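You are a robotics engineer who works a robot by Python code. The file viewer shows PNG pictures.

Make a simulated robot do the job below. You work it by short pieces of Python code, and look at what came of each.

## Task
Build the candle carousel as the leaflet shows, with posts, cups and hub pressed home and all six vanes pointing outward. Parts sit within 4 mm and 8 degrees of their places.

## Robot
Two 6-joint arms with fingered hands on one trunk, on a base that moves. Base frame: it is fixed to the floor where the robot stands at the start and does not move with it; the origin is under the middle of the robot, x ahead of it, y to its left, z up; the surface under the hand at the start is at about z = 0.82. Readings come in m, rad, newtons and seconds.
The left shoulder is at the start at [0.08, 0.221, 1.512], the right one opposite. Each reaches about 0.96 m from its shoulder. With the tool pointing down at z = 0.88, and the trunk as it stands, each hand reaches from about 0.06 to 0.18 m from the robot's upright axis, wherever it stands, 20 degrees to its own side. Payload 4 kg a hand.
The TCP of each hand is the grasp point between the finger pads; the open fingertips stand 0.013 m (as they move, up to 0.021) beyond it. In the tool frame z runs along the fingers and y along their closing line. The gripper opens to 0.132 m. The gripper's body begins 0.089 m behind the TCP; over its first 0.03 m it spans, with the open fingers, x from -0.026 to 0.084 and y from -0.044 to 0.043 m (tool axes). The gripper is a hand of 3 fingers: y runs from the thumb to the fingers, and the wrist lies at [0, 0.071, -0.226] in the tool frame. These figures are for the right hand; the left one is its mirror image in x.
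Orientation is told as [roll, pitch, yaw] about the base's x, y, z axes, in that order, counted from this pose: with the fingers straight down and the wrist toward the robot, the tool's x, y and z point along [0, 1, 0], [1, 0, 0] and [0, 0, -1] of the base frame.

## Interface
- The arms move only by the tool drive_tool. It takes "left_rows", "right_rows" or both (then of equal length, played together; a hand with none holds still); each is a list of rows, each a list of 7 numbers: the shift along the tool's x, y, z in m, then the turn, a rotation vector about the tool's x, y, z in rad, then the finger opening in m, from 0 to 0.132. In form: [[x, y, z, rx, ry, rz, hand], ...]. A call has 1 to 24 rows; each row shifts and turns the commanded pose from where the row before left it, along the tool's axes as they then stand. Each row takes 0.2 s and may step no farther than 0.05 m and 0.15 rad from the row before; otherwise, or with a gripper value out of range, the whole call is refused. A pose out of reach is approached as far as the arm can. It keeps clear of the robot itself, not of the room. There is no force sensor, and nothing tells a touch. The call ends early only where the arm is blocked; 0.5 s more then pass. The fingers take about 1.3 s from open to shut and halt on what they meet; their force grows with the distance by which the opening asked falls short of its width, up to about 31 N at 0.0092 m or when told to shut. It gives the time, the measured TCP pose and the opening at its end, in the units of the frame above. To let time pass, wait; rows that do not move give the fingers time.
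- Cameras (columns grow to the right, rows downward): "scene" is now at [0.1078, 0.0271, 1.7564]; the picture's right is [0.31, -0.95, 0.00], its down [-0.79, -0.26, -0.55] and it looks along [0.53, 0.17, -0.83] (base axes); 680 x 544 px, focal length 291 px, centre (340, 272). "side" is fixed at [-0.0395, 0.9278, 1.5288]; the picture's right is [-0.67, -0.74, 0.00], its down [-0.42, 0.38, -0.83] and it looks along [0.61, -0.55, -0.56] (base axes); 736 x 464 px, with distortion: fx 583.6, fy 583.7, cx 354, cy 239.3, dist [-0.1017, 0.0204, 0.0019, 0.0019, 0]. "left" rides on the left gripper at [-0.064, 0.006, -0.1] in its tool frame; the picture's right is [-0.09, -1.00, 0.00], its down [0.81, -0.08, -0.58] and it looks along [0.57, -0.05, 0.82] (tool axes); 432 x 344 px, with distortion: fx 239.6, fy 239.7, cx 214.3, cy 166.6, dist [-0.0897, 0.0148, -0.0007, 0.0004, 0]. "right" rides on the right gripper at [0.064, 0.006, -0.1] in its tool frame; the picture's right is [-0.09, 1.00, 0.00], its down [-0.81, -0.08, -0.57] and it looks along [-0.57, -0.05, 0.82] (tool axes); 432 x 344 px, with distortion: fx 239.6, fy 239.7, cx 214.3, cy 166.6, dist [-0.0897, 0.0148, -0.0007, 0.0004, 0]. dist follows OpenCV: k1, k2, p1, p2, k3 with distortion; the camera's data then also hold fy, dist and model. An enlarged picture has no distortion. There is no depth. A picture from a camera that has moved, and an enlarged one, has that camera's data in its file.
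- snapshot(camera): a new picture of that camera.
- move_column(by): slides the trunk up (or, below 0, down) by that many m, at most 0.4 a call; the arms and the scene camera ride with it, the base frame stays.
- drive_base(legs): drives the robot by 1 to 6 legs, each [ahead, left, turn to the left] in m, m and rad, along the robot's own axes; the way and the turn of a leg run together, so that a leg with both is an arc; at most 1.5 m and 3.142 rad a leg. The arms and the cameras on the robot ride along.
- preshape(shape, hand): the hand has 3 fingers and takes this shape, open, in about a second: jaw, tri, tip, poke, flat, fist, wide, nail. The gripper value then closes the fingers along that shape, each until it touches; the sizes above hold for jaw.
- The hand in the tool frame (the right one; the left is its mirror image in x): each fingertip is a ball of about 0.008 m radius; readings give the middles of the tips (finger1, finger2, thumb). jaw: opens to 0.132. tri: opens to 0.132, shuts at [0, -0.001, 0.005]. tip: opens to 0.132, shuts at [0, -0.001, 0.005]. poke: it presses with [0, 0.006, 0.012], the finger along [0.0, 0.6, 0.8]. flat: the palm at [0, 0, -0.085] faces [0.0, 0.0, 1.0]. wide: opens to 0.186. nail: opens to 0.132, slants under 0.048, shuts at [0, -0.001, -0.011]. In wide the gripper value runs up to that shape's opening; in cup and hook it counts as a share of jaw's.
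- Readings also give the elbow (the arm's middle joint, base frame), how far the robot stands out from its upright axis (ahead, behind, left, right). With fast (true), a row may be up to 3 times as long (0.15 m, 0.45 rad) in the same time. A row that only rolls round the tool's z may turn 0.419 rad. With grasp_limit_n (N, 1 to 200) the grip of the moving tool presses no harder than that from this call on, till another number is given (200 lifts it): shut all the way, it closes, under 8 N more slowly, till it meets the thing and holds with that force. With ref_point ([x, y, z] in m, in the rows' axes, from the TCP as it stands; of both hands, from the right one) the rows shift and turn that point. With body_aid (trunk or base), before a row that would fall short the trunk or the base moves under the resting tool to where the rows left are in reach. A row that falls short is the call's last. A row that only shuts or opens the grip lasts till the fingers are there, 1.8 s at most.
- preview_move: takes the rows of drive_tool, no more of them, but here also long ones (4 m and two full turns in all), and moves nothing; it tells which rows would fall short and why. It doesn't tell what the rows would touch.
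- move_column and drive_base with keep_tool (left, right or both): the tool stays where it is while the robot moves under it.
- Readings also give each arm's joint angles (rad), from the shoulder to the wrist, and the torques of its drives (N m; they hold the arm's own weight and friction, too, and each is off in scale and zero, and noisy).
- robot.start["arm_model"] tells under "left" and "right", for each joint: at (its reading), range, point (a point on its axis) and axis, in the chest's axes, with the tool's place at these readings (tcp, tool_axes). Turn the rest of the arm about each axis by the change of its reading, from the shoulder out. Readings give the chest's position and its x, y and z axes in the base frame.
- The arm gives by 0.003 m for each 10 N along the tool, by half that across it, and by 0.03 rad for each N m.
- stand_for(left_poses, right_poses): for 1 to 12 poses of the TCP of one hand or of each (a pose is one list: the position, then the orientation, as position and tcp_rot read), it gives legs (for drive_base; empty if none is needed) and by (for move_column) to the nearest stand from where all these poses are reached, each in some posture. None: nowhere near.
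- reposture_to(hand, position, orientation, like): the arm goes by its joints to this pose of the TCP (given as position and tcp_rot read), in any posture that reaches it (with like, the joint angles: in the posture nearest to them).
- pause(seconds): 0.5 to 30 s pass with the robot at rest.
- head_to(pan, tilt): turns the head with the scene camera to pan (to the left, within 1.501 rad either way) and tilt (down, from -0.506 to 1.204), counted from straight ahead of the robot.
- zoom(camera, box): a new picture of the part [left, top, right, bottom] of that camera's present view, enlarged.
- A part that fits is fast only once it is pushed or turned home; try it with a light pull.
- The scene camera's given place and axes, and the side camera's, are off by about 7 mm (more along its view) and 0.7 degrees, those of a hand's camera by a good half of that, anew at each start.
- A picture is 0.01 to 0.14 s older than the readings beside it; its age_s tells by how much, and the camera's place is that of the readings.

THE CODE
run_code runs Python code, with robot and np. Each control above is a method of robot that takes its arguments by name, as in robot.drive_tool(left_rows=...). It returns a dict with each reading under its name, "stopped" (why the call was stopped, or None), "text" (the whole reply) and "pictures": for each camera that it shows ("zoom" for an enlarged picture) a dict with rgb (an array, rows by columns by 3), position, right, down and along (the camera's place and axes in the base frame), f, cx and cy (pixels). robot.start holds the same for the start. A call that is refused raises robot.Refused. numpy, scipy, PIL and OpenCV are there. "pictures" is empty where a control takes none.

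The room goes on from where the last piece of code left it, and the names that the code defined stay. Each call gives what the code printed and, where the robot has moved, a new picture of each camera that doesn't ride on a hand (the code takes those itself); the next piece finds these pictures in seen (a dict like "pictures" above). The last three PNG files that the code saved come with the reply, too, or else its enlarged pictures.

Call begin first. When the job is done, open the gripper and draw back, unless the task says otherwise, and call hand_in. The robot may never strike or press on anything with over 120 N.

Request:
begin()

```text
The code runs in /workdir/runs/start0.
time_s: 0.0
left_position: [0.4348, 0.7814, 1.1288]
left_tcp_rot: [0.0, 0.001, -0.001]
left_opening: 0.132
left_shape: jaw
left_fingertips: [[-0.0115, 0.0742, 0.0047], [0.0124, 0.0735, 0.0052], [-0.0002, -0.075, 0.0037]]
left_joint angles: [0.927, 1.14, 0.0, 0.445, -0.592, -1.977, -1.056]
left_joint torques: [0.41, 32.78, 1.6, 3.97, -0.41, -0.16, -0.66]
left_elbow: [0.2944, 0.5055, 1.3898]
right_position: [0.6772, -0.0931, 1.0288]
right_tcp_rot: [-0.001, 0.003, 0.0]
right_opening: 0.1318
right_shape: jaw
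right_fingertips: [[0.0117, 0.0738, 0.0055], [-0.0124, 0.0738, 0.0055], [-0.0003, -0.0746, 0.0038]]
right_joint angles: [-0.187, 1.105, 0.0, 0.222, 0.133, -2.011, 0.199]
right_joint torques: [0.31, 22.57, -1.02, 7.1, 0.11, -0.53, -0.03]
right_elbow: [0.4267, -0.1544, 1.3796]
trunk travel left (down, up): [-0.765, 0.075]
robot x, y, heading: [-0.001, 0.0004, 0.0]
stands out: [0.807, 0.29, 0.837, 0.301]
chest position: [0.0053, 0.0021, 1.5124]
chest axes: [[1.0, 0.0, -0.0035], [0.0, 1.0, -0.002], [0.0035, 0.002, 1.0]]
head pan, tilt: [0.318, 0.981]
at 0 s; pictures: scene, side
```

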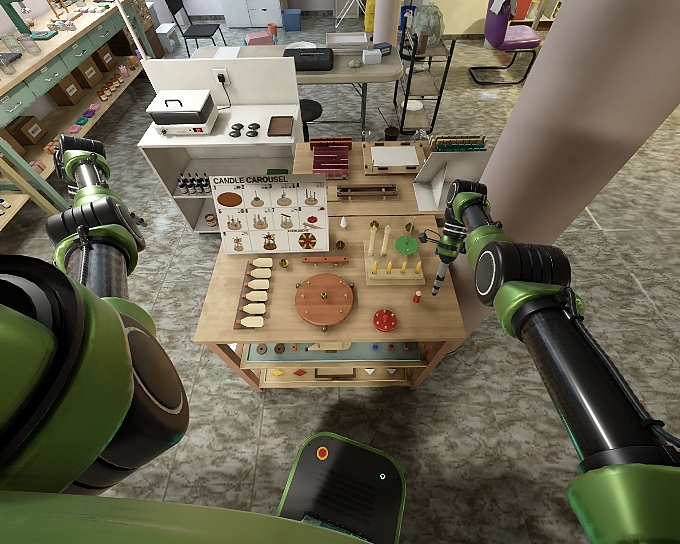

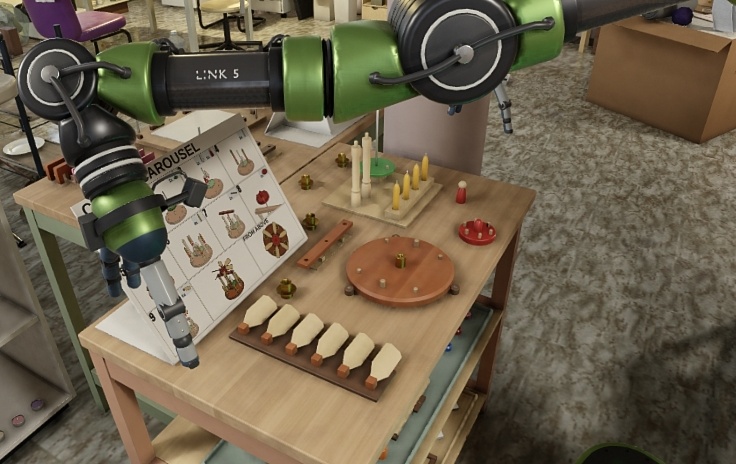

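```python
from PIL import Image
import json
def save(p,name):
    Image.fromarray(p['rgb']).save(name)
r=robot.zoom(camera='scene',box=[205,168,335,258]); save(r['pictures']['zoom'],'a.png'); print(r['pictures']['zoom']['rgb'].shape)
r=robot.zoom(camera='scene',box=[320,205,450,345]); save(r['pictures']['zoom'],'b.png')
r=robot.zoom(camera='scene',box=[225,240,365,340]); save(r['pictures']['zoom'],'c.png')
print(robot.start.keys()); print(robot.start['arm_model'])
```

```text
(544, 680, 3)
dict_keys(['stopped', 'text', 'time_s', 'left_position', 'left_tcp_rot', 'left_opening', 'left_shape', 'left_fingertips', 'left_joint angles', 'left_joint torques', 'left_elbow', 'right_position', 'right_tcp_rot', 'right_opening', 'right_shape', 'right_fingertips', 'right_joint angles', 'right_joint torques', 'right_elbow', 'trunk travel left (down, up)', 'robot x, y, heading', 'stands out', 'chest position', 'chest axes', 'head pan, tilt', 'pictures', 'arm_model'])
{'left': {'at': [0.92677, 1.14057, 0.0, 0.44436, -0.59202, -1.97728, -1.05558], 'range': [[-1.8675, 1.8675], [-1.15192, 2.16421], [0.0, 0.0], [0.03491, 2.56563], [-2.86234, 2.86234], [-2.00713, 2.00713], [-3.00197, 3.00197]], 'point': [[0.0743, 0.2175, 0.1045], [0.0747, 0.2177, 0.0009], [0.1362, 0.2996, -0.0457], [0.2892, 0.5032, -0.1197], [0.3554, 0.5912, -0.1557], [0.495, 0.7771, -0.1516], [0.4503, 0.7773, -0.2055]], 'axis': [[-0.0035, -0.002, 1.0], [0.7997, -0.6004, 0.0016], [0.0, 0.0, 0.0], [0.7997, -0.6004, 0.0016], [-0.6003, -0.7996, -0.0177], [0.6703, -0.4909, -0.5566], [0.6381, -0.0016, 0.7699]], 'slides': [False, False, False, False, False, False, False], 'tcp': [0.4257, 0.7777, -0.3777], 'tool_axes': [[-0.0005, 1.0, 0.0026], [1.0, 0.0005, 0.0061], [0.0061, 0.0026, -1.0]]}, 'right': {'at': [-0.18605, 1.10392, 0.0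, 0.22166, 0.1323, -2.00992, 0.19949], 'range': [[-1.8675, 1.8675], [-1.15192, 2.16421], [0.0, 0.0], [0.03491, 2.56563], [-2.86234, 2.86234], [-2.00713, 2.00713], [-3.00197, 3.00197]], 'point': [[0.0743, -0.2241, 0.1036], [0.0747, -0.2239, 0.0], [0.1736, -0.2052, -0.0503], [0.421, -0.1585, -0.1336], [0.5165, -0.1404, -0.1966], [0.7384, -0.0986, -0.2522], [0.6937, -0.0984, -0.306]], 'axis': [[0.0035, 0.002, -1.0], [0.185, -0.9827, -0.0013], [0.0, 0.0, 0.0], [0.185, -0.9827, -0.0013], [0.9542, 0.18, -0.239], [0.1524, -0.9798, -0.1294], [-0.6387, 0.0022, -0.7694]], 'slides': [False, False, False, False, False, False, False], 'tcp': [0.6689, -0.0979, -0.4782], 'tool_axes': [[0.0, 1.0, 0.0029], [1.0, 0.0, 0.0053], [0.0053, 0.0029, -1.0]]}}
at 0 s; pictures: a.png, b.png, c.png
```

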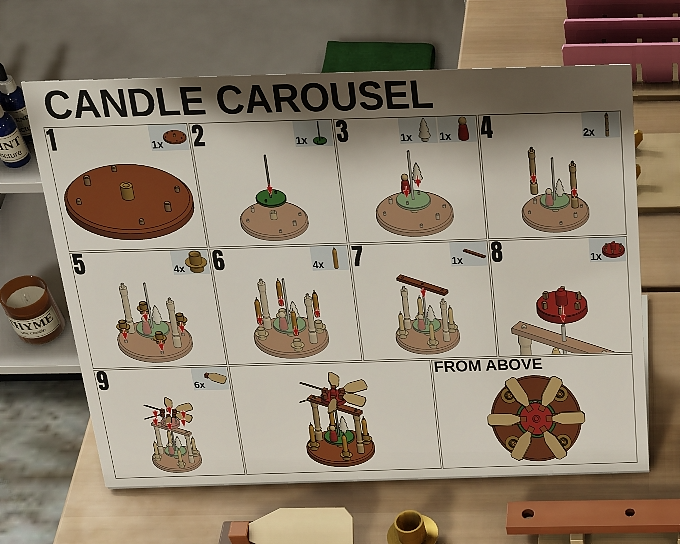

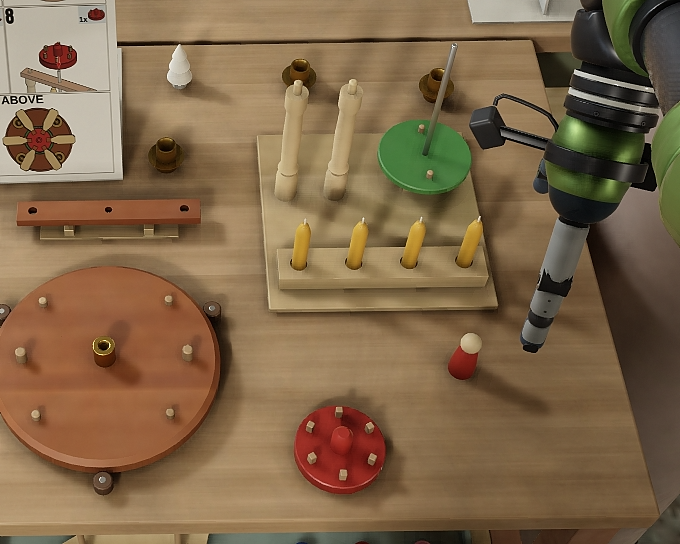

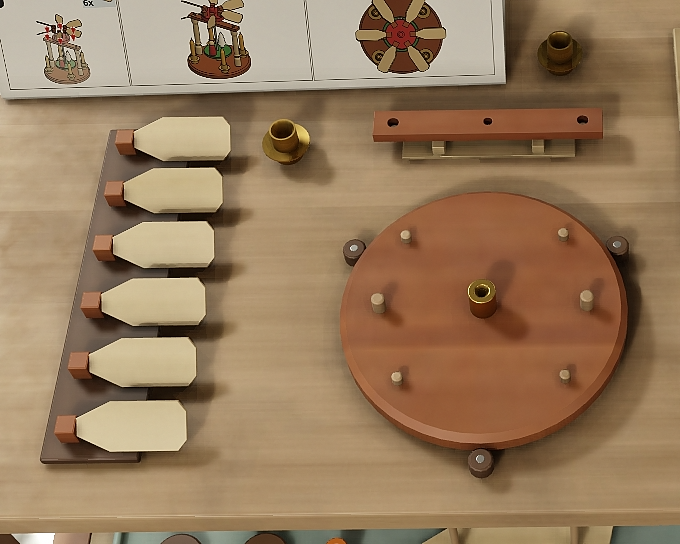

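```python
r=robot.zoom(camera='scene',box=[212,181,272,229]); save(r['pictures']['zoom'],'a.png')
r=robot.zoom(camera='scene',box=[268,181,332,229]); save(r['pictures']['zoom'],'b.png')
r=robot.zoom(camera='scene',box=[218,220,330,256]); save(r['pictures']['zoom'],'c.png')
print({k:v for k,v in r['pictures']['zoom'].items() if k!='rgb'})
```

```text
{'position': array([0.1078, 0.0271, 1.7564]), 'right': array([ 3.117e-01, -9.502e-01,  8.000e-04]), 'down': array([-0.7911, -0.26  , -0.5536]), 'along': array([ 0.5262,  0.1719, -0.8328]), 'f': 1769.1, 'cx': 740.7, 'cy': 478.4, 'age_s': 0.037}
at 0 s; pictures: a.png, b.png, c.png
```

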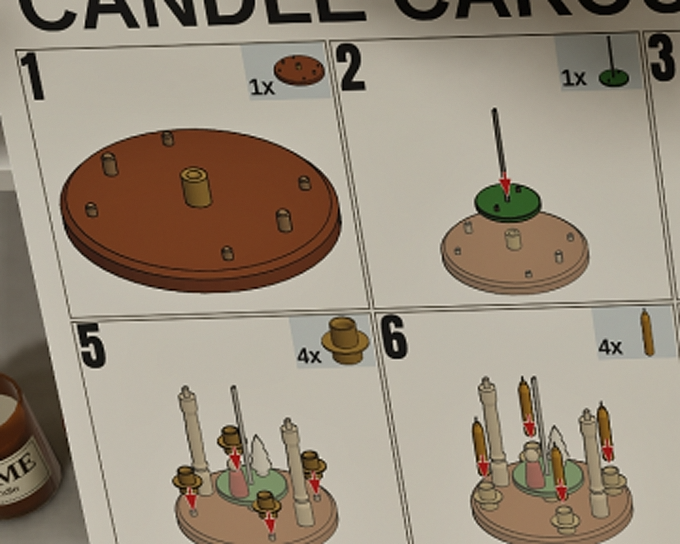

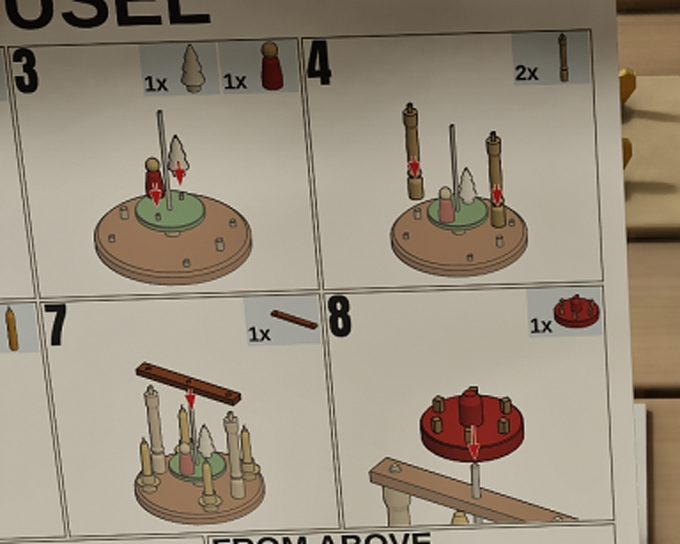

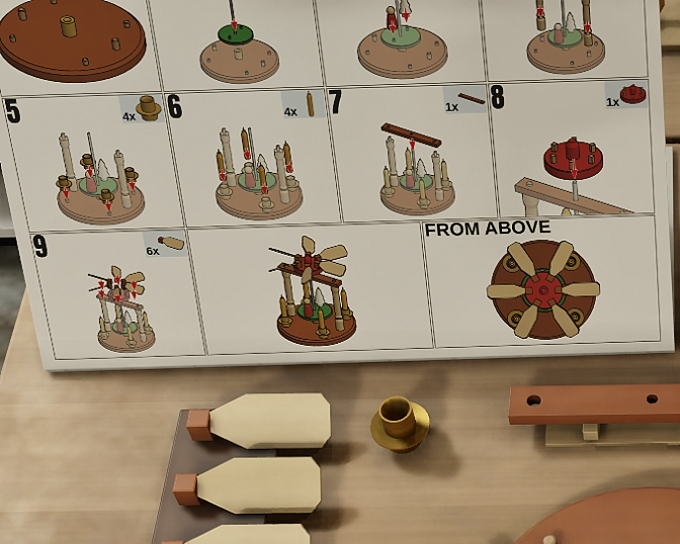

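```python
r=robot.zoom(camera='side',box=[290,125,510,265]); save(r['pictures']['zoom'],'a.png')
r=robot.zoom(camera='side',box=[220,270,420,400]); save(r['pictures']['zoom'],'b.png')
r=robot.zoom(camera='side',box=[330,205,510,320]); save(r['pictures']['zoom'],'c.png')
print({k:v for k,v in r['pictures']['zoom'].items() if k!='rgb'})
```

```text
{'position': array([-0.0395,  0.9278,  1.5288]), 'right': array([-0.6685, -0.7437,  0.    ]), 'down': array([-0.4194,  0.377 , -0.8258]), 'along': array([ 0.6141, -0.5521, -0.564 ]), 'f': 2323.0, 'cx': 103.2, 'cy': 137.7, 'age_s': 0.068}
at 0 s; pictures: a.png, b.png, c.png
```

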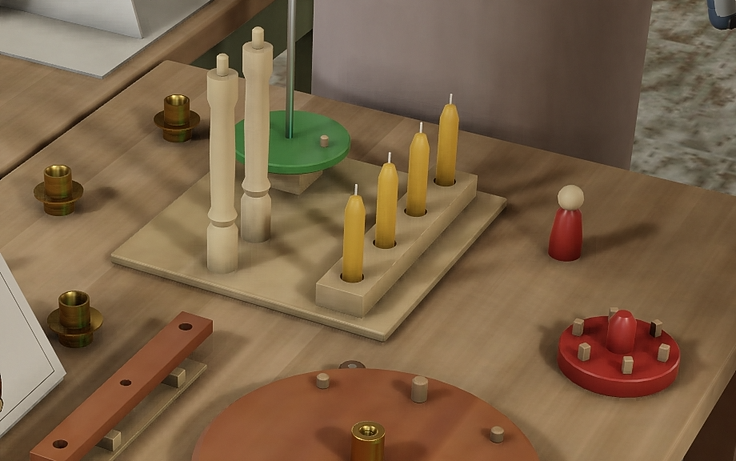

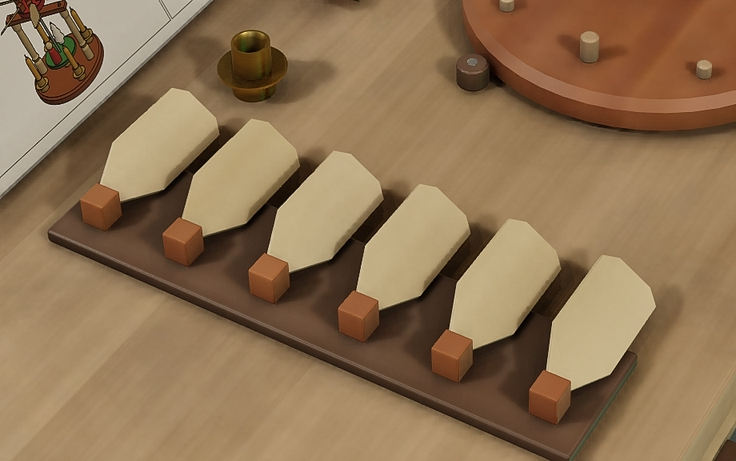

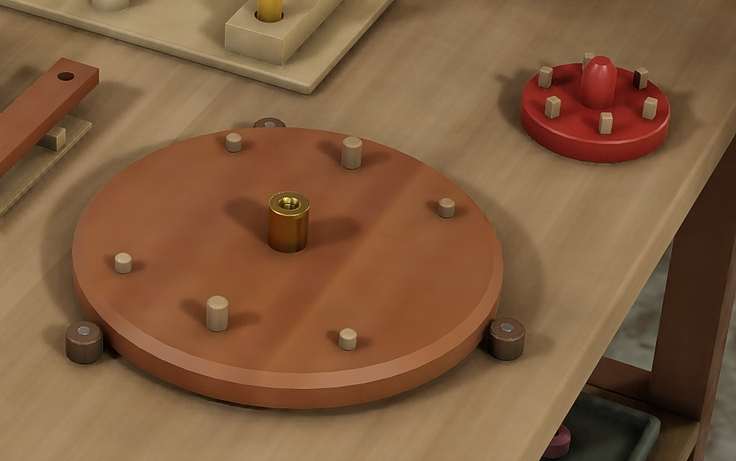

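```python
import cv2, time
from scipy.spatial.transform import Rotation as Rot
np.set_printoptions(precision=4,suppress=True,linewidth=160)
R0=np.array([[0,1,0],[1,0,0],[0,0,-1.]]).T
def rpy2R(rpy): return Rot.from_euler('xyz',rpy).as_matrix()@R0
def R2rpy(R): return Rot.from_matrix(R@R0.T).as_euler('xyz')
def camK(p): return np.array([[p['f'],0,p['cx']],[0,p.get('fy',p['f']),p['cy']],[0,0,1.]])
def camR(p): return np.array([p['right'],p['down'],p['along']]).T
def ray(p,u,v):
    d=p.get('dist')
    if d is not None and np.any(d):
        x=cv2.undistortPoints(np.array([[[u,v]]],float),camK(p),np.array(d,float))[0,0]
    else: x=[(u-p['cx'])/p['f'],(v-p['cy'])/p.get('fy',p['f'])]
    w=camR(p)@np.array([x[0],x[1],1.]); return np.array(p['position'],float),w/np.linalg.norm(w)
def onz(p,u,v,z):
    o,d=ray(p,u,v); return o+d*(z-o[2])/d[2]
def proj(p,X):
    X=np.atleast_2d(X); c=(X-p['position'])@camR(p)
    d=p.get('dist'); d=np.zeros(5) if d is None else np.array(d,float)
    return cv2.projectPoints(c.astype(float),np.zeros(3),np.zeros(3),camK(p),d)[0][:,0]
def tri(rays):
    A=np.zeros((3,3));b=np.zeros(3)
    for o,d in rays:
        M=np.eye(3)-np.outer(d,d);A+=M;b+=M@o
    X=np.linalg.solve(A,b)
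    return X,[float(np.linalg.norm(np.cross(X-o,d))) for o,d in rays]
r=robot.snapshot(camera='right'); print(r['text']); print({k:v for k,v in r['pictures']['right'].items() if k!='rgb'}); save(r['pictures']['right'],'a.png')
r=robot.snapshot(camera='left'); save(r['pictures']['left'],'b.png')
S=robot.start['pictures']['scene']; D=robot.start['pictures']['side']
for n,a,b in [('bush',(324.2,293.5),(401,255.5)),('hub',(385,317.5),(477,221)),('fig',(418,293.5),(462.5,185)),('cupL',(283,261),(286,283))]:
    print(n,tri([ray(S,*a),ray(D,*b)]))
for n,a in dict(tl=(193,342),tr=(469,340),far=(437,214),tree=(343,227),cup2=(340,246),cup3=(373,225),cup4=(408,228),post1=(370,255),post2=(383,255),rot=(406,248),c1=(374,275),c4=(418,275),bar=(325,262),v1=(238,322),v6=(250,263),leafL=(224,254),leafR=(329,251)).items(): print(n,onz(S,*a,0.82))
```

```text
taken
{'position': array([ 0.6805, -0.0301,  1.1295]), 'right': array([ 0.9957, -0.0924, -0.0002]), 'down': array([-0.0754, -0.8134,  0.5769]), 'along': array([-0.0534, -0.5744, -0.8168]), 'f': 239.6, 'cx': 214.3, 'cy': 166.6, 'fy': 239.7, 'dist': array([-0.0897,  0.0148, -0.0007,  0.0004,  0.    ]), 'model': 'radial', 'age_s': 0.026}
bush (array([0.5799, 0.2402, 0.8564]), [0.007066686175202957, 0.007066686175202888])
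hub (array([0.5654, 0.0144, 0.8454]), [0.010012141037180193, 0.01001214103718023])
fig (array([ 0.685 , -0.0766,  0.8535]), [0.006449190323034977, 0.006449190323035162])
cupL (array([0.6768, 0.4472, 0.8389]), [0.00866937196345539, 0.008669371963455503])
tl [0.2812 0.5977 0.82  ]
tr [ 0.5748 -0.2742  0.82  ]
far [ 1.1286 -0.093   0.82  ]
tree [0.9243 0.2806 0.82  ]
cup2 [0.8211 0.2603 0.82  ]
cup3 [0.9758 0.1609 0.82  ]
cup4 [1.0059 0.0139 0.82  ]
post1 [0.8149 0.1315 0.82  ]
post2 [0.8312 0.0819 0.82  ]
rot [0.8954 0.001  0.82  ]
c1 [0.727  0.0923 0.82  ]
c4 [ 0.7797 -0.068   0.82  ]
bar [0.726  0.2914 0.82  ]
v1 [0.3917 0.4911 0.82  ]
v6 [0.6292 0.5704 0.82  ]
leafL [0.6364 0.6907 0.82  ]
leafR [0.7826 0.2946 0.82  ]
at 0 s; pictures: a.png, b.png
```

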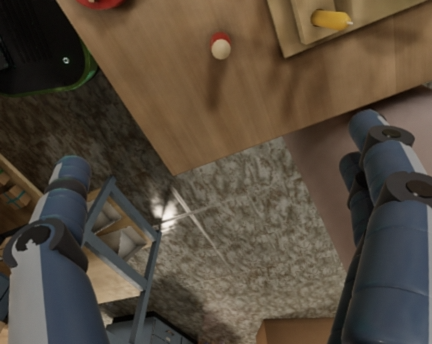

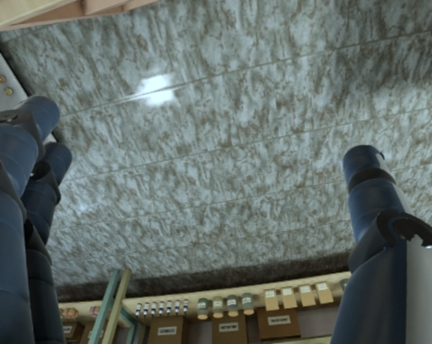

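```python
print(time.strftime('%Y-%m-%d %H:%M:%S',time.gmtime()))
ims=[]
for sh in ['jaw','tri','tip','nail']:
    r=robot.preshape(shape=sh,hand='left')
    row=[]
    for op in [0.05,0.02,0.008,0.0]:
        r=robot.drive_tool(left_rows=[[0,0,0,0,0,0,op]])
        print(sh,op,r['left_opening'],r['left_fingertips'],list(r['pictures'].keys()))
        if op in(0.02,0.0): row.append(robot.snapshot(camera='left')['pictures']['left']['rgb'])
    ims.append(np.vstack(row))
Image.fromarray(np.hstack(ims)).save('a.png')
print(r['text'])
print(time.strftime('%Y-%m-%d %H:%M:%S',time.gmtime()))
```

```text
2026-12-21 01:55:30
jaw 0.05 0.0493 [[-0.0112, 0.033, 0.0055], [0.0116, 0.0333, 0.0055], [0.0001, -0.0339, 0.0034]] []
jaw 0.02 0.0202 [[-0.0121, 0.0183, 0.0042], [0.012, 0.0186, 0.0045], [-0.0005, -0.0194, 0.0043]] []
jaw 0.008 0.0069 [[-0.0117, 0.0117, 0.0063], [0.0118, 0.0114, 0.0067], [0.0006, -0.0123, 0.0039]] []
jaw 0.0 0.0 [[-0.0126, -0.001, 0.0033], [0.0113, -0.0011, 0.0026], [0.0, 0.0006, -0.001]] []
tri 0.05 0.0489 [[-0.0124, 0.033, 0.0046], [0.0125, 0.033, 0.0046], [0.0007, -0.0339, 0.0034]] []
tri 0.02 0.0188 [[-0.0122, 0.018, 0.0054], [0.0125, 0.0174, 0.0047], [-0.0002, -0.0189, 0.0041]] []
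tri 0.008 0.0068 [[-0.0121, 0.0104, 0.0052], [0.0123, 0.0102, 0.0053], [0.0003, -0.0111, 0.0029]] []
tri 0.0 0.0 [[-0.0123, 0.0, 0.0021], [0.012, 0.0005, 0.0017], [-0.0008, 0.0007, 0.0008]] []
tip 0.05 0.0492 [[-0.0122, 0.0327, 0.0049], [0.0116, 0.0333, 0.0054], [0.0006, -0.0329, 0.0042]] []
tip 0.02 0.0204 [[-0.012, 0.0183, 0.0051], [0.0125, 0.0187, 0.0054], [-0.0001, -0.0184, 0.0039]] []
tip 0.008 0.0069 [[-0.0121, 0.0115, 0.006], [0.0122, 0.0121, 0.0064], [-0.0006, -0.0126, 0.0039]] []
tip 0.0 0.0 [[-0.0119, -0.0005, 0.0031], [0.0117, -0.0005, 0.003], [-0.0003, 0.0004, -0.0002]] []
nail 0.05 0.0508 [[-0.0124, 0.0319, -0.0091], [0.0114, 0.0318, -0.0086], [-0.0003, -0.0341, -0.011]] []
nail 0.02 0.0197 [[-0.012, 0.0184, -0.0102], [0.012, 0.0179, -0.0102], [0.0003, -0.0193, -0.012]] []
nail 0.008 0.0085 [[-0.0118, 0.0109, -0.0106], [0.0117, 0.0118, -0.0112], [0.0006, -0.0127, -0.0121]] []
nail 0.0 0.0 [[-0.012, 0.0004, -0.014], [0.012, 0.0008, -0.0147], [-0.0002, 0.0004, -0.0169]] []
time_s: 28.7
left_position: [0.4351, 0.7816, 1.1289]
left_tcp_rot: [-0.002, 0.001, -0.001]
left_opening: 0.0
left_shape: nail
left_fingertips: [[-0.012, 0.0004, -0.014], [0.012, 0.0008, -0.0147], [-0.0002, 0.0004, -0.0169]]
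left_joint angles: [0.927, 1.15, 0.0, 0.426, -0.59, -1.97, -1.051]
left_joint torques: [0.4, 32.07, 1.94, 4.44, -0.37, -0.31, -0.66]
left_elbow: [0.2924, 0.5083, 1.396]
right_position: [0.6767, -0.093, 1.0288]
right_tcp_rot: [-0.001, 0.005, 0.0]
right_opening: 0.1318
right_shape: jaw
right_fingertips: [[0.0117, 0.0738, 0.0055], [-0.0124, 0.0738, 0.0055], [-0.0003, -0.0746, 0.0038]]
right_joint angles: [-0.187, 1.105, 0.0, 0.22, 0.133, -2.011, 0.201]
right_joint torques: [0.8, 22.86, 0.19, 5.53, -0.1, -0.52, -0.05]
right_elbow: [0.4267, -0.1544, 1.3796]
left joints allow a turn about the tool's z of: [1.92, 0.0]
trunk travel left (down, up): [-0.765, 0.075]
robot x, y, heading: [-0.001, 0.0004, 0.0]
stands out: [0.807, 0.29, 0.837, 0.301]
chest position: [0.0053, 0.0021, 1.5124]
chest axes: [[1.0, 0.0, -0.0035], [0.0, 1.0, -0.002], [0.0035, 0.002, 1.0]]
head pan, tilt: [0.318, 0.981]
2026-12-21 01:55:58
at 29 s; pictures: scene, side, a.png
```

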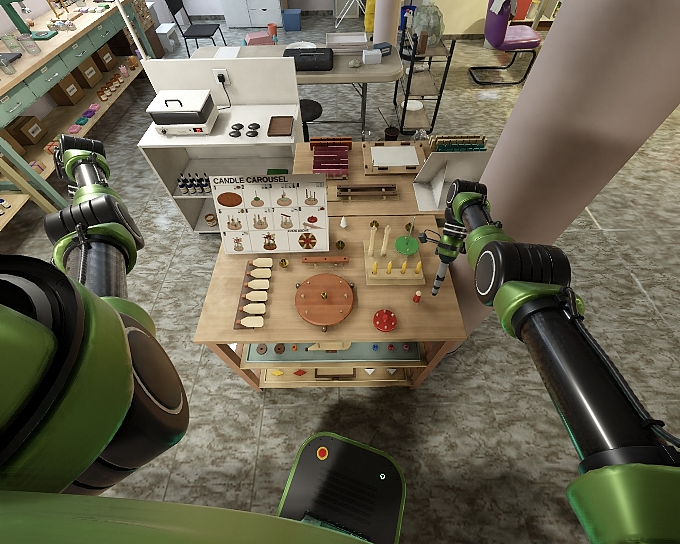

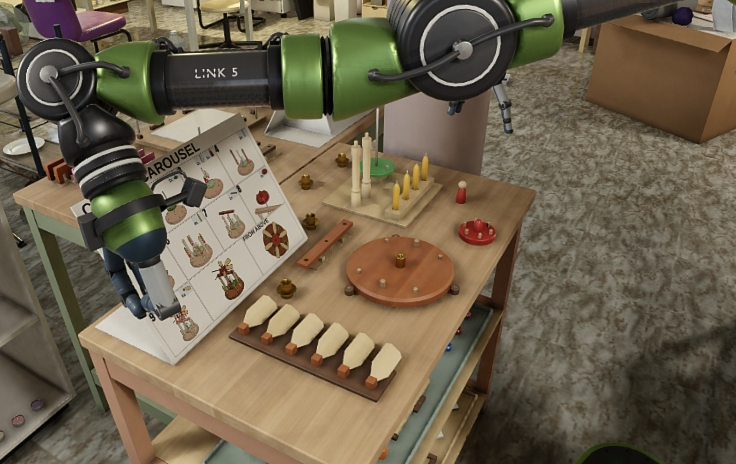

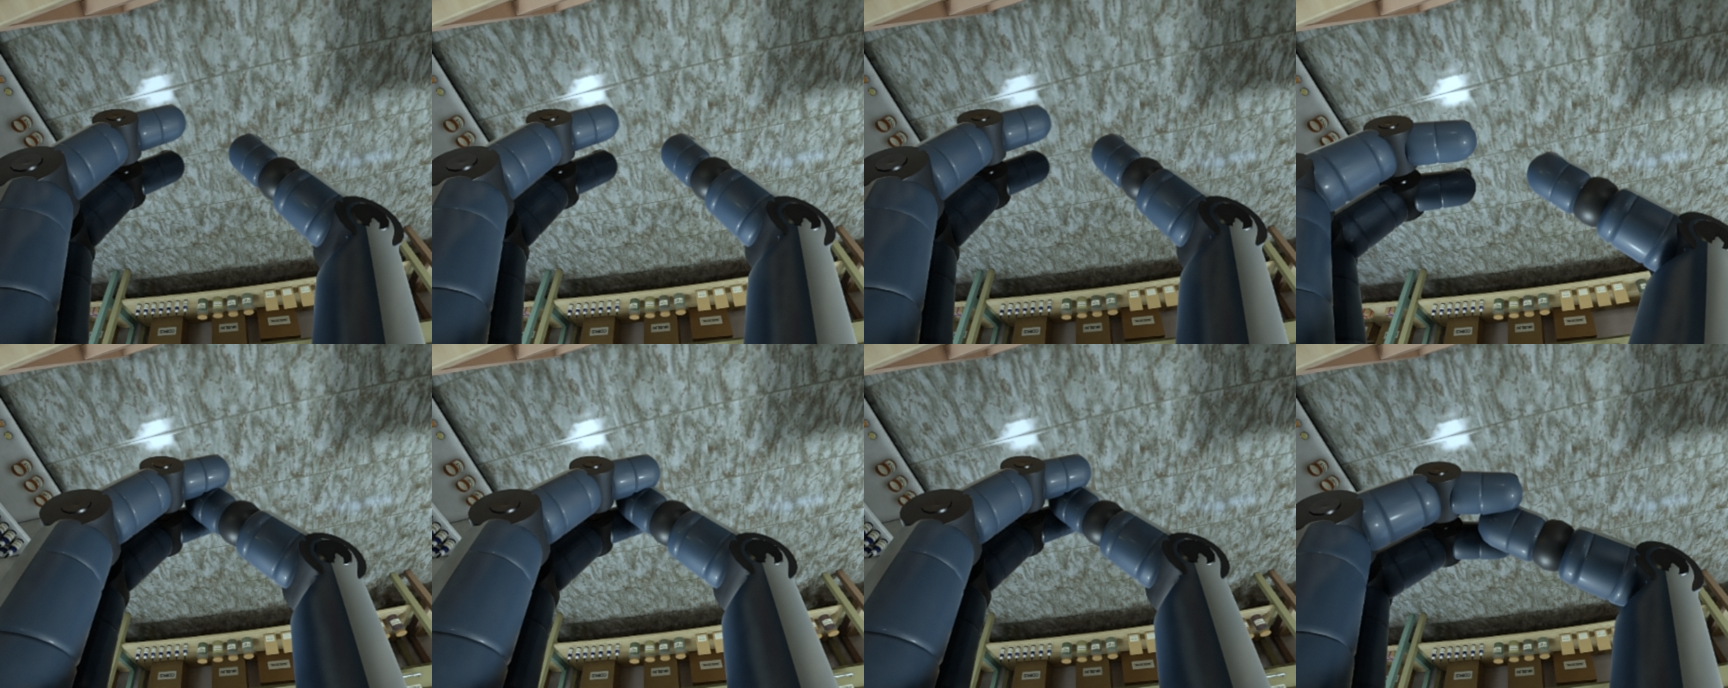

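```python
r=robot.preshape(shape='jaw',hand='left')
ST=r
AM=robot.start['arm_model']
IDX=[0,1,3,4,5,6]
def fk_chest(h,q,pts=False):
    m=AM[h]; R=np.eye(3); t=np.zeros(3); P=[]
    for i in IDX:
        a=np.array(m['axis'][i]); a/=np.linalg.norm(a); p=np.array(m['point'][i])
        P.append(R@p+t)
        Ri=Rot.from_rotvec(a*(q[i]-m['at'][i])).as_matrix()
        t=R@(p-Ri@p)+t; R=R@Ri
    T=np.array(m['tool_axes']).T
    u,_,vt=np.linalg.svd(T); T=u@vt
    if pts: return R@np.array(m['tcp'])+t,R@T,P
    return R@np.array(m['tcp'])+t,R@T
def chest(st): return np.array(st['chest position']),np.array(st['chest axes']).T
def fk(h,q,ch=None,pts=False):
    c,C=ch or chest(ST); o=fk_chest(h,q,True)
    if pts: return c+C@o[0],C@o[1],[c+C@p for p in o[2]]
    return c+C@o[0],C@o[1]
from scipy.optimize import least_squares
def ik(h,p,R,q0,ch=None):
    rg=np.array(AM[h]['range'])[IDX]
    def full(x):
        q=np.zeros(7); q[IDX]=x; return q
    def f(x):
        pp,RR=fk(h,full(x),ch); return np.r_[pp-p,0.3*Rot.from_matrix(RR@R.T).as_rotvec()]
    x0=np.clip(np.array(q0)[IDX],rg[:,0]+1e-3,rg[:,1]-1e-3)
    s=least_squares(f,x0,bounds=(rg[:,0],rg[:,1]),xtol=1e-6,ftol=1e-8,max_nfev=60)
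    return full(s.x),np.linalg.norm(s.fun)
for h in ['left','right']:
    p,R=fk(h,ST[h+'_joint angles']); print(p,R2rpy(R),ST[h+'_position'])
    print(fk_chest(h,np.zeros(7),True))
S=seen['scene']
for z in (0.15,0.25,0.3,0.35): print(z,onz(S,318,432,z),onz(S,402,462,z))
for z in (0.82,): print(onz(S,193,342,z),onz(S,469,340,z))
r=robot.zoom(camera='scene',box=[180,300,480,540]); save(r['pictures']['zoom'],'a.png')
```

```text
[0.43   0.7797 1.132 ] [ 0.     -0.0025  0.0002] [0.4351, 0.7816, 1.1289]
(array([ 0.1689,  0.2196, -0.9341]), array([[-0.    ,  0.7639,  0.6454],
       [ 1.    , -0.0013,  0.0016],
       [ 0.002 ,  0.6454, -0.7639]]), [array([0.0743, 0.2175, 0.1045]), array([0.0747, 0.2177, 0.0009]), array([ 0.1139,  0.2185, -0.374 ]), array([ 0.0764,  0.2187, -0.4836]), array([ 0.0771,  0.2191, -0.7161]), array([ 0.0774,  0.2193, -0.7861])])
[ 0.6721 -0.0962  1.0324] [ 0.0003 -0.     -0.0002] [0.6767, -0.0931, 1.0288]
(array([ 0.1688, -0.222 , -0.9349]), array([[-0.0001,  0.7638,  0.6455],
       [ 1.    , -0.0012,  0.0016],
       [ 0.002 ,  0.6455, -0.7638]]), [array([ 0.0743, -0.2241,  0.1036]), array([ 0.0747, -0.2239, -0.    ]), array([ 0.1139, -0.2231, -0.3748]), array([ 0.0764, -0.2229, -0.4844]), array([ 0.0772, -0.2225, -0.717 ]), array([ 0.0774, -0.2223, -0.7869])])
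0.15 [0.2043 0.1696 0.15  ] [ 0.211  -0.2418  0.15  ]
0.25 [0.1983 0.1608 0.25  ] [ 0.2046 -0.2251  0.25  ]
0.3 [0.1953 0.1563 0.3   ] [ 0.2014 -0.2167  0.3   ]
0.35 [0.1923 0.1519 0.35  ] [ 0.1982 -0.2083  0.35  ]
[0.2812 0.5977 0.82  ] [ 0.5748 -0.2742  0.82  ]
at 32 s; pictures: scene, side, a.png
```

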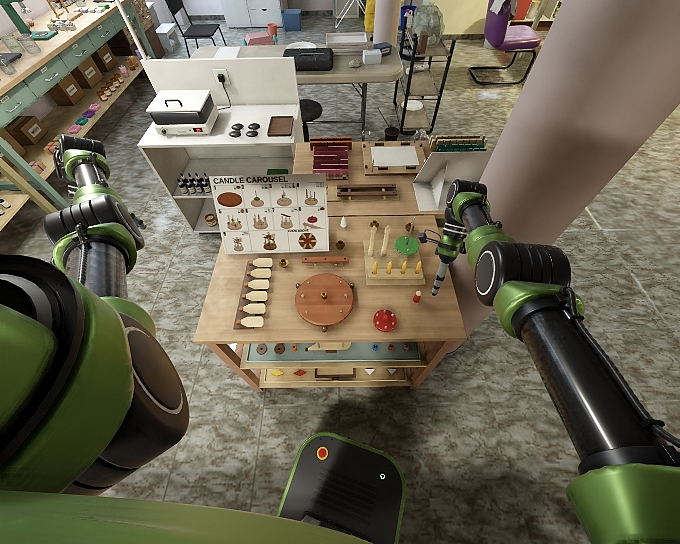

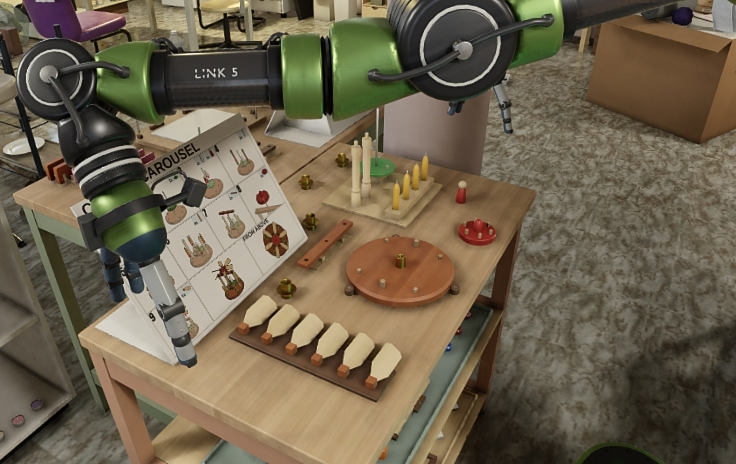

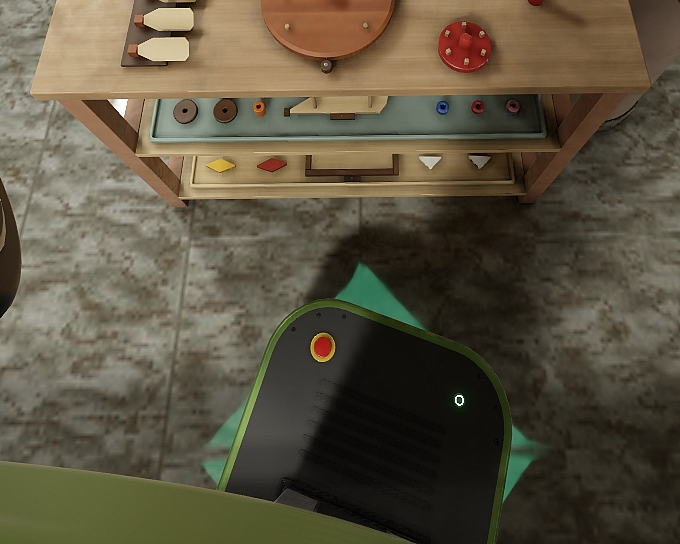

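```python
def upd(r):
    global ST
    if 'left_position' in r: ST=r
    if r.get('stopped'): print('STOPPED:',r['stopped'])
    return r
def pose(h): return np.array(ST[h+'_position'],float),rpy2R(ST[h+'_tcp_rot'])
OPEN={'left':0.132,'right':0.132}
def mkrows(p0,Ra,p1,Rb,op,step=0.03,rstep=0.12,n=None):
    w=Rot.from_matrix(Ra.T@Rb).as_rotvec(); d=np.array(p1)-p0
    if n is None: n=max(1,int(np.ceil(np.linalg.norm(d)/step-1e-9)),int(np.ceil(np.linalg.norm(w)/rstep-1e-9)))
    rows=[];R=Ra.copy();dR=Rot.from_rotvec(w/n).as_matrix()
    for i in range(n):
        rows.append([float(x) for x in np.r_[R.T@d/n,w/n,op]]); R=R@dR
    return rows
def drive(h,rows,**kw):
    for i in range(0,len(rows),24):
        r=upd(robot.drive_tool(**{h+'_rows':rows[i:i+24]},**kw))
        if r.get('stopped'): break
    return r
def move(h,p=None,R=None,op=None,step=0.03,rstep=0.12,**kw):
    p0,Ra=pose(h)
    if op is not None: OPEN[h]=op
    p=p0 if p is None else np.array(p,float); R=Ra if R is None else R
    r=drive(h,mkrows(p0,Ra,p,R,OPEN[h],step,rstep),**kw)
    p1,R1=pose(h); return p1-p,Rot.from_matrix(R1@R.T).as_rotvec()
def rel(h,d,step=0.02,op=None,**kw):
    p0,Ra=pose(h)
    if op is not None: OPEN[h]=op
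    drive(h,mkrows(p0,Ra,p0+np.array(d,float),Ra,OPEN[h],step),**kw)
    return pose(h)[0]
def prev(h,p,R):
    p0,Ra=pose(h); rows=mkrows(p0,Ra,p,R,OPEN[h],0.05,0.15)
    if len(rows)>24: rows=mkrows(p0,Ra,p,R,OPEN[h],n=24)
    return robot.preview_move(**{h+'_rows':rows})['text']
D=seen['side']
print('pillar',onz(S,462,345,0),[np.degrees(np.arctan2(*ray(S,*a)[1][1::-1])) for a in [(560,0),(520,110),(680,135),(560,240)]],[np.degrees(np.arctan2(*ray(D,*a)[1][1::-1])) for a in [(385,130),(487,130)]])
print(prev('right',[0.62,-0.15,1.2],rpy2R([0,0,-0.7])))
print(prev('left',[0.42,0.45,1.2],rpy2R([0,0,1.57])))
```

```text
pillar [ 0.9371 -0.4993  0.    ] [np.float64(-11.412591287345702), np.float64(-13.142273745727499), np.float64(-32.84337154685461), np.float64(-31.353753791174313)] [np.float64(-45.228429296088365), np.float64(-55.796528124096604)]
right hand would fall short: row 1, 2, 3, 4, 5 (row 1: joint 3 at its end (1 is at the shoulder); short by 0.033 m and 0.122 rad; no clear posture reaches the last pose from here; it does with the base 0.424 m ahead and -0.424 to the left; with body_aid the robot looks for a place from which the rows are in reach)
right fingertips at the last pose, as now bent (base frame): [[0.679, -0.191, 1.198], [0.663, -0.209, 1.198], [0.557, -0.104, 1.198]]
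left hand would fall short: row 1, 2, 3, 4, 5, 6, 7, 8, 9, 10, 11 (row 1: joint 5 at its end (1 is at the shoulder); short by 0.026 m and 0.105 rad; no clear posture reaches the last pose from here; it does with the base -0.318 m ahead and 0.318 to the left; with body_aid the robot looks for a place from which the rows are in reach)
left fingertips at the last pose, as now bent (base frame): [[0.428, 0.515, 1.194], [0.404, 0.515, 1.194], [0.416, 0.376, 1.196]]
at 32 s; pictures: scene, side
```

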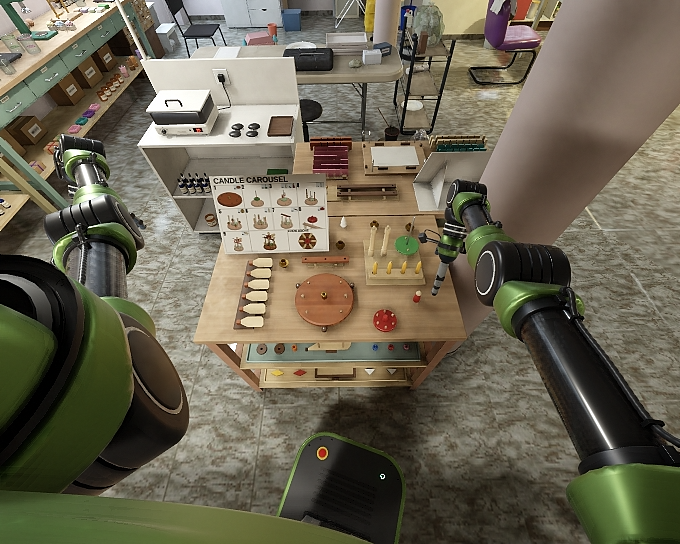

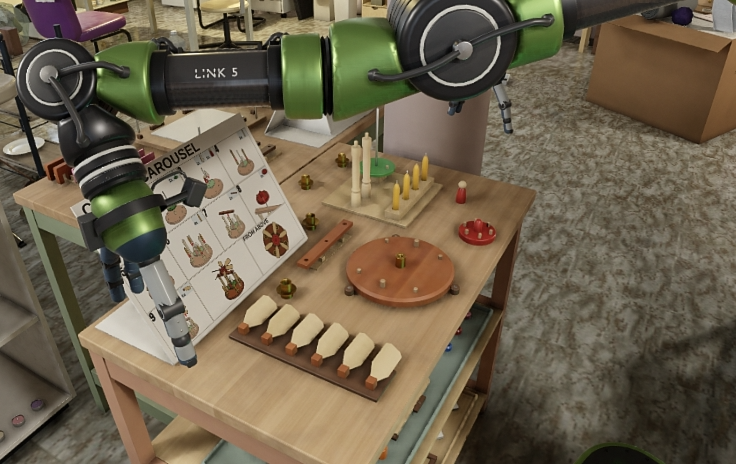

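```python
TH=0.325
def Rz(a): return Rot.from_euler('z',a).as_matrix()
def Ry(a): return Rot.from_euler('y',a).as_matrix()
def Rx(a): return Rot.from_euler('x',a).as_matrix()
WT=np.array([0,0.071,-0.226])
for h in ['left','right']:
    p,R,P=fk_chest(h,np.zeros(7),True); print(R.T@(P[4]-p))
    for i in IDX:
        q=np.zeros(7);q[i]=0.3; print(i,Rot.from_matrix(fk_chest(h,q)[1]@R.T).as_rotvec()/0.3)
```

```text
[-0.      0.0706 -0.2257]
0 [-0.0035 -0.002   1.    ]
1 [ 0.    -1.    -0.002]
3 [ 0.    -1.    -0.002]
4 [-0.0034 -0.002   1.    ]
5 [ 0.0001 -1.     -0.002 ]
6 [-0.0033 -0.002   1.    ]
[-0.0001  0.0707 -0.2256]
0 [ 0.0035  0.002  -1.    ]
1 [ 0.    -1.    -0.002]
3 [ 0.    -1.    -0.002]
4 [ 0.0036  0.002  -1.    ]
5 [ 0.    -1.    -0.002]
6 [ 0.0035  0.0019 -1.    ]
at 32 s; pictures: none, as the robot has not moved
```

```python
T0=np.array([[0,0.7639,0.6454],[1,0,0],[0,0.6454,-0.7639]]); u,_,vt=np.linalg.svd(T0); T0=u@vt
RG=np.array(AM['right']['range'])
U=np.array([0.039,-0.375]);F=np.array([-0.0367,-0.3422]);L1=np.linalg.norm(U);L2=np.linalg.norm(F)
aU=np.arctan2(U[0],-U[1]);aF=np.arctan2(F[0],-F[1])
def stand_now():
    x,y,hd=ST['robot x, y, heading']; return (x,y,hd,ST['chest position'][2])
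def aik(h,p,R,stand=None):
    x,y,hd,sz=stand or stand_now(); s=1 if h=='left' else -1
    B=Rz(hd); w=B.T@(np.array(p)+R@WT-np.array([x,y,0]))-np.array([0.0815,s*0.221,sz-0.003]); Rb=B.T@R
    yaw=np.arctan2(w[1],w[0]); rr=np.hypot(w[0],w[1]); d=np.hypot(rr,w[2])
    c=(d*d-L1*L1-L2*L2)/(2*L1*L2)
    if abs(c)>1: return []
    e=np.arccos(c); q3=e+aU-aF
    q1=np.arctan2(rr,-w[2])-np.arctan2(L2*np.sin(e),L1+L2*np.cos(e))-aU
    M=(Rz(yaw)@Ry(-(q1+q3))).T@Rb@T0.T
    a,b,g=Rot.from_matrix(M).as_euler('ZYZ')
    out=[]
    wr=lambda t:(t+np.pi)%(2*np.pi)-np.pi
    for A,Bb,G in [(a,b,g),(wr(a+np.pi),-b,wr(g+np.pi))]:
        q=np.array([s*yaw,q1,0,q3,s*A,-Bb,s*G])
        m=np.min(np.minimum(q-RG[:,0],RG[:,1]-q)[IDX]); out.append((m,q))
    return out
def best(h,p,R,stand=None,neg=True):
    o=[x for x in aik(h,p,R,stand) if (not neg) or x[1][5]<=0]
    return max(o,key=lambda x:x[0]) if o else (-9,None)
for h in ['left','right']: print(aik(h,*pose(h)),ST[h+'_joint angles'])
def TT(a,l,z): return Rz(TH)@np.array([a,l,z])
def inT(p): return Rz(-TH)@np.array(p)
def down(yaw,tilt=0): return Rz(TH+np.radians(yaw))@R0@Ry(np.radians(tilt))
pts=dict(car=(0.626,0.043,0.87),carTop=(0.626,0.043,1.1),hub=(0.54,-0.167,0.85),fig=(0.625,-0.29,0.86),tree=(0.965,-0.03,0.85),cup1=(0.784,0.208,0.85),cup3=(0.976,-0.159,0.85),cup4=(0.958,-0.308,0.85),post=(0.814,-0.135,0.97),cand=(0.71,-0.2,0.9),bar=(0.77,0.045,0.85))
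for fa in (0.0,0.14):
  for sz in (1.55,1.4,1.25):
    st=(*TT(fa,0,0)[:2],TH,sz); print('ahead',fa,'sz',sz)
    for n,p in pts.items():
        print('  %-7s'%n,' '.join('%5.2f'%best('right',TT(*p),down(y),st)[0] for y in (30,0,-30,-60,-90,-120,-150,-180,-210,-240,-270)))
```

```text
[(np.float64(0.09463632417566559), array([ 0.9212,  1.2176,  0.    ,  0.2805, -0.577 , -1.9125, -1.0042])), (np.float64(0.09463632417566559), array([0.9212, 1.2176, 0.    , 0.2805, 2.5646, 1.9125, 2.1374]))] [0.927, 1.15, 0.0, 0.426, -0.59, -1.97, -1.051]
[] [-0.187, 1.105, 0.0, 0.22, 0.133, -2.011, 0.201]
ahead 0.0 sz 1.55
  car     -9.00 -9.00 -9.00 -9.00 -9.00  0.54  0.01  0.60 -9.00 -9.00 -9.00
  carTop  -0.23 -0.21 -0.08  0.15  0.41  0.49 -0.06  0.35  0.48  0.22 -0.03
  hub      0.19  0.18  0.21  0.35  0.60  0.92  0.55  0.07  0.86  0.77  0.48
  fig     -9.00 -9.00 -9.00 -9.00 -9.00  0.68  0.90  0.10  0.56  0.80  0.48
  tree    -9.00 -9.00 -9.00 -9.00 -9.00 -9.00 -9.00 -9.00 -9.00 -9.00 -9.00
  cup1    -9.00 -9.00 -9.00 -9.00 -9.00 -9.00 -9.00 -9.00 -9.00 -9.00 -9.00
  cup3    -9.00 -9.00 -9.00 -9.00 -9.00 -9.00 -9.00 -9.00 -9.00 -9.00 -9.00
  cup4    -9.00 -9.00 -9.00 -9.00 -9.00 -9.00 -9.00 -9.00 -9.00 -9.00 -9.00
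  post    -9.00 -9.00 -9.00 -9.00 -9.00 -9.00 -9.00 -9.00 -9.00 -9.00 -9.00
  cand    -9.00 -9.00 -9.00 -9.00 -9.00 -9.00  0.58 -0.07  0.55 -9.00 -9.00
  bar     -9.00 -9.00 -9.00 -9.00 -9.00 -9.00 -9.00 -9.00 -9.00 -9.00 -9.00
ahead 0.0 sz 1.4
  car     -9.00 -9.00  0.17  0.32  0.58  0.59 -0.05  0.42  0.65  0.39  0.19
  carTop  -0.62 -0.55 -0.35 -0.10  0.14  0.32 -0.08  0.23  0.20 -0.03 -0.28
  hub     -0.34 -0.38 -0.27 -0.04  0.25  0.56  0.36  0.01  0.61  0.42  0.11
  fig     -0.12 -0.20 -0.17 -0.03  0.20  0.48  0.62  0.02  0.35  0.62  0.33
  tree    -9.00 -9.00 -9.00 -9.00 -9.00 -9.00 -9.00 -9.00 -9.00 -9.00 -9.00
  cup1    -9.00 -9.00 -9.00 -9.00 -9.00 -9.00 -9.00 -9.00 -9.00 -9.00 -9.00
  cup3    -9.00 -9.00 -9.00 -9.00 -9.00 -9.00 -9.00 -9.00 -9.00 -9.00 -9.00
  cup4    -9.00 -9.00 -9.00 -9.00 -9.00 -9.00 -9.00 -9.00 -9.00 -9.00 -9.00
  post    -9.00 -9.00 -9.00 -9.00 -9.00 -9.00  0.40  0.02  0.51 -9.00 -9.00
  cand    -9.00 -9.00 -9.00  0.23  0.36  0.61  0.45 -0.10  0.52  0.58  0.34
  bar     -9.00 -9.00 -9.00 -9.00 -9.00 -9.00 -9.00 -9.00 -9.00 -9.00 -9.00
ahead 0.0 sz 1.25
  car     -0.45 -0.40 -0.22  0.02  0.28  0.42 -0.07  0.29  0.34  0.09 -0.16
  carTop  -0.84 -0.74 -0.49 -0.25 -0.05  0.07 -0.09  0.09 -0.01 -0.19 -0.42
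  hub     -0.70 -0.77 -0.60 -0.33 -0.05  0.21  0.22 -0.03  0.32  0.10 -0.17
  fig     -0.48 -0.62 -0.56 -0.35 -0.09  0.18  0.40 -0.02  0.23  0.29  0.04
  tree    -9.00 -9.00 -9.00 -9.00 -9.00 -9.00 -9.00 -9.00 -9.00 -9.00 -9.00
  cup1    -9.00 -9.00 -9.00 -9.00 -9.00 -9.00 -9.00 -9.00 -9.00 -9.00 -9.00
  cup3    -9.00 -9.00 -9.00 -9.00 -9.00 -9.00 -9.00 -9.00 -9.00 -9.00 -9.00
  cup4    -9.00 -9.00 -9.00 -9.00 -9.00 -9.00 -9.00 -9.00 -9.00 -9.00 -9.00
  post    -9.00 -9.00 -9.00 -9.00 -9.00  0.54  0.28 -0.02  0.52  0.45 -9.00
  cand    -0.35 -0.38 -0.33 -0.16  0.07  0.31  0.32 -0.11  0.38  0.28  0.04
  bar     -9.00 -9.00 -9.00 -9.00 -9.00  0.60  0.06  0.32  0.41 -9.00 -9.00
ahead 0.14 sz 1.55
  car      0.17  0.19  0.31  0.54  0.85  0.61 -0.05  0.75  0.78  0.48  0.27
  carTop  -0.62 -0.50 -0.25  0.03  0.31  0.33 -0.08  0.43  0.26 -0.03 -0.31
  hub     -0.05 -0.07  0.03  0.24  0.53  0.89  0.52  0.19  0.89  0.66  0.33
  fig      0.08 -0.02  0.00  0.13  0.36  0.67  0.90  0.16  0.46  0.89  0.56
  tree    -9.00 -9.00 -9.00 -9.00 -9.00 -9.00 -9.00 -9.00 -9.00 -9.00 -9.00
  cup1    -9.00 -9.00 -9.00 -9.00 -9.00 -9.00 -9.00 -9.00 -9.00 -9.00 -9.00
  cup3    -9.00 -9.00 -9.00 -9.00 -9.00 -9.00 -9.00 -9.00 -9.00 -9.00 -9.00
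  cup4    -9.00 -9.00 -9.00 -9.00 -9.00 -9.00 -9.00 -9.00 -9.00 -9.00 -9.00
  post    -9.00 -9.00 -9.00  0.30  0.54  0.80  0.39  0.07  0.74  0.65  0.43
  cand     0.05  0.02  0.07  0.22  0.46  0.77  0.57 -0.07  0.68  0.72  0.42
  bar     -9.00 -9.00 -9.00 -9.00 -9.00 -9.00  0.05 -9.00 -9.00 -9.00 -9.00
ahead 0.14 sz 1.4
  car     -0.41 -0.31 -0.09  0.19  0.49  0.41 -0.07  0.52  0.43  0.13 -0.15
  carTop  -0.96 -0.75 -0.48 -0.22 -0.00  0.14 -0.10  0.12 -0.04 -0.27 -0.53
  hub     -0.48 -0.51 -0.37 -0.12  0.20  0.48  0.34  0.09  0.46  0.32 -0.01
  fig     -0.34 -0.48 -0.45 -0.26  0.02  0.33  0.63  0.07  0.29  0.53  0.22
  tree    -9.00 -9.00 -9.00 -9.00 -9.00 -9.00 -9.00 -9.00 -9.00 -9.00 -9.00
  cup1    -9.00 -9.00 -9.00 -9.00 -9.00  0.36  0.08 -9.00 -9.00 -9.00 -9.00
  cup3    -9.00 -9.00 -9.00 -9.00 -9.00 -9.00 -9.00 -9.00 -9.00 -9.00 -9.00
  cup4    -9.00 -9.00 -9.00 -9.00 -9.00 -9.00 -9.00 -9.00 -9.00 -9.00 -9.00
  post    -0.31 -0.34 -0.25 -0.05  0.20  0.46  0.25  0.01  0.54  0.32  0.06
  cand    -0.41 -0.48 -0.38 -0.15  0.13  0.42  0.39 -0.09  0.48  0.38  0.08
  bar     -9.00 -9.00 -9.00  0.39  0.64  0.62 -0.04  0.45  0.71  0.45  0.32
ahead 0.14 sz 1.25
  car     -0.79 -0.64 -0.37 -0.09  0.16  0.26 -0.09  0.31  0.11 -0.15 -0.43
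  carTop  -1.03 -0.81 -0.56 -0.37 -0.24 -0.18 -0.17 -0.19 -0.26 -0.40 -0.61
  hub     -0.87 -0.93 -0.70 -0.42 -0.13  0.14  0.10  0.02  0.13 -0.03 -0.32
  fig     -0.65 -0.87 -0.81 -0.55 -0.27  0.00  0.23  0.01  0.17  0.16 -0.09
  tree    -9.00 -9.00 -9.00 -9.00 -9.00 -9.00  0.27  0.24 -9.00 -9.00 -9.00
  cup1    -9.00 -9.00 -9.00 -9.00  0.65  0.32  0.01  0.60  0.56 -9.00 -9.00
  cup3    -9.00 -9.00 -9.00 -9.00 -9.00 -9.00  0.45 -0.03  0.27 -9.00 -9.00
  cup4    -9.00 -9.00 -9.00 -9.00 -9.00 -9.00  0.57  0.01  0.37 -9.00 -9.00
  post    -0.63 -0.68 -0.53 -0.28 -0.03  0.18  0.16 -0.03  0.25  0.07 -0.17
  cand    -0.72 -0.85 -0.68 -0.41 -0.14  0.10  0.24 -0.10  0.25  0.06 -0.18
  bar     -0.37 -0.33 -0.17  0.06  0.32  0.44 -0.07  0.31  0.39  0.14 -0.11
at 32 s; pictures: none, as the robot has not moved
```

```python
def pathm(h,p1,R1,stand=None,start=None,n=12):
    p0,Ra=start or pose(h); w=Rot.from_matrix(Ra.T@R1).as_rotvec()
    return np.array([best(h,p0+(np.array(p1)-p0)*t,Ra@Rot.from_rotvec(w*t).as_matrix(),stand)[0] for t in np.linspace(0,1,n)]).round(2)
pr=np.array([0.58,-0.2,1.14]);Rr=rpy2R([0,0,np.radians(-120)])
pl=np.array([0.48,0.42,1.16]);Rl=rpy2R([0,0,np.radians(125)])
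print(best('right',pr,Rr),best('left',pl,Rl))
print(pathm('right',[0.64,-0.12,1.04],Rr))
print(prev('right',[0.64,-0.12,1.04],Rr))
r=upd(robot.reposture_to(hand='left',position=list(pl),orientation=list(R2rpy(Rl)),like=list(best('left',pl,Rl)[1])))
print(r['text'])
```

```text
(np.float64(0.15824653032822766), array([ 0.0879,  0.3884,  0.    ,  1.8702,  0.6541, -1.8489,  2.3256])) (np.float64(-0.13213073321824798), array([ 0.6212,  0.3662,  0.    ,  1.978 ,  0.8722, -2.1393,  2.1274]))
[-9.   -0.05 -0.09 -0.08 -0.05  0.01  0.08  0.17  0.26  0.35  0.44  0.52]
right hand would fall short: row 2, 3, 4, 5, 6, 7, 8, 9, 10, 11, 12, 13, 14 (row 2: joint 3 at its end (1 is at the shoulder); short by 0.005 m and 0.157 rad; another posture of the arm reaches the last pose; with body_aid the robot looks for a place from which the rows are in reach)
right fingertips at the last pose, as now bent (base frame): [[0.609, -0.192, 1.038], [0.588, -0.18, 1.038], [0.673, -0.057, 1.039]]
Traceback (most recent call last):
  File "code10", line 10, in <module>
    r=upd(robot.reposture_to(hand='left',position=list(pl),orientation=list(R2rpy(Rl)),like=list(best('left',pl,Rl)[1])))
          ~~~~~~~~~~~~~~~~~~^^^^^^^^^^^^^^^^^^^^^^^^^^^^^^^^^^^^^^^^^^^^^^^^^^^^^^^^^^^^^^^^^^^^^^^^^^^^^^^^^^^^^^^^^^^^
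Refused: it found no way there; nothing moved
at 32 s; pictures: scene, side
```

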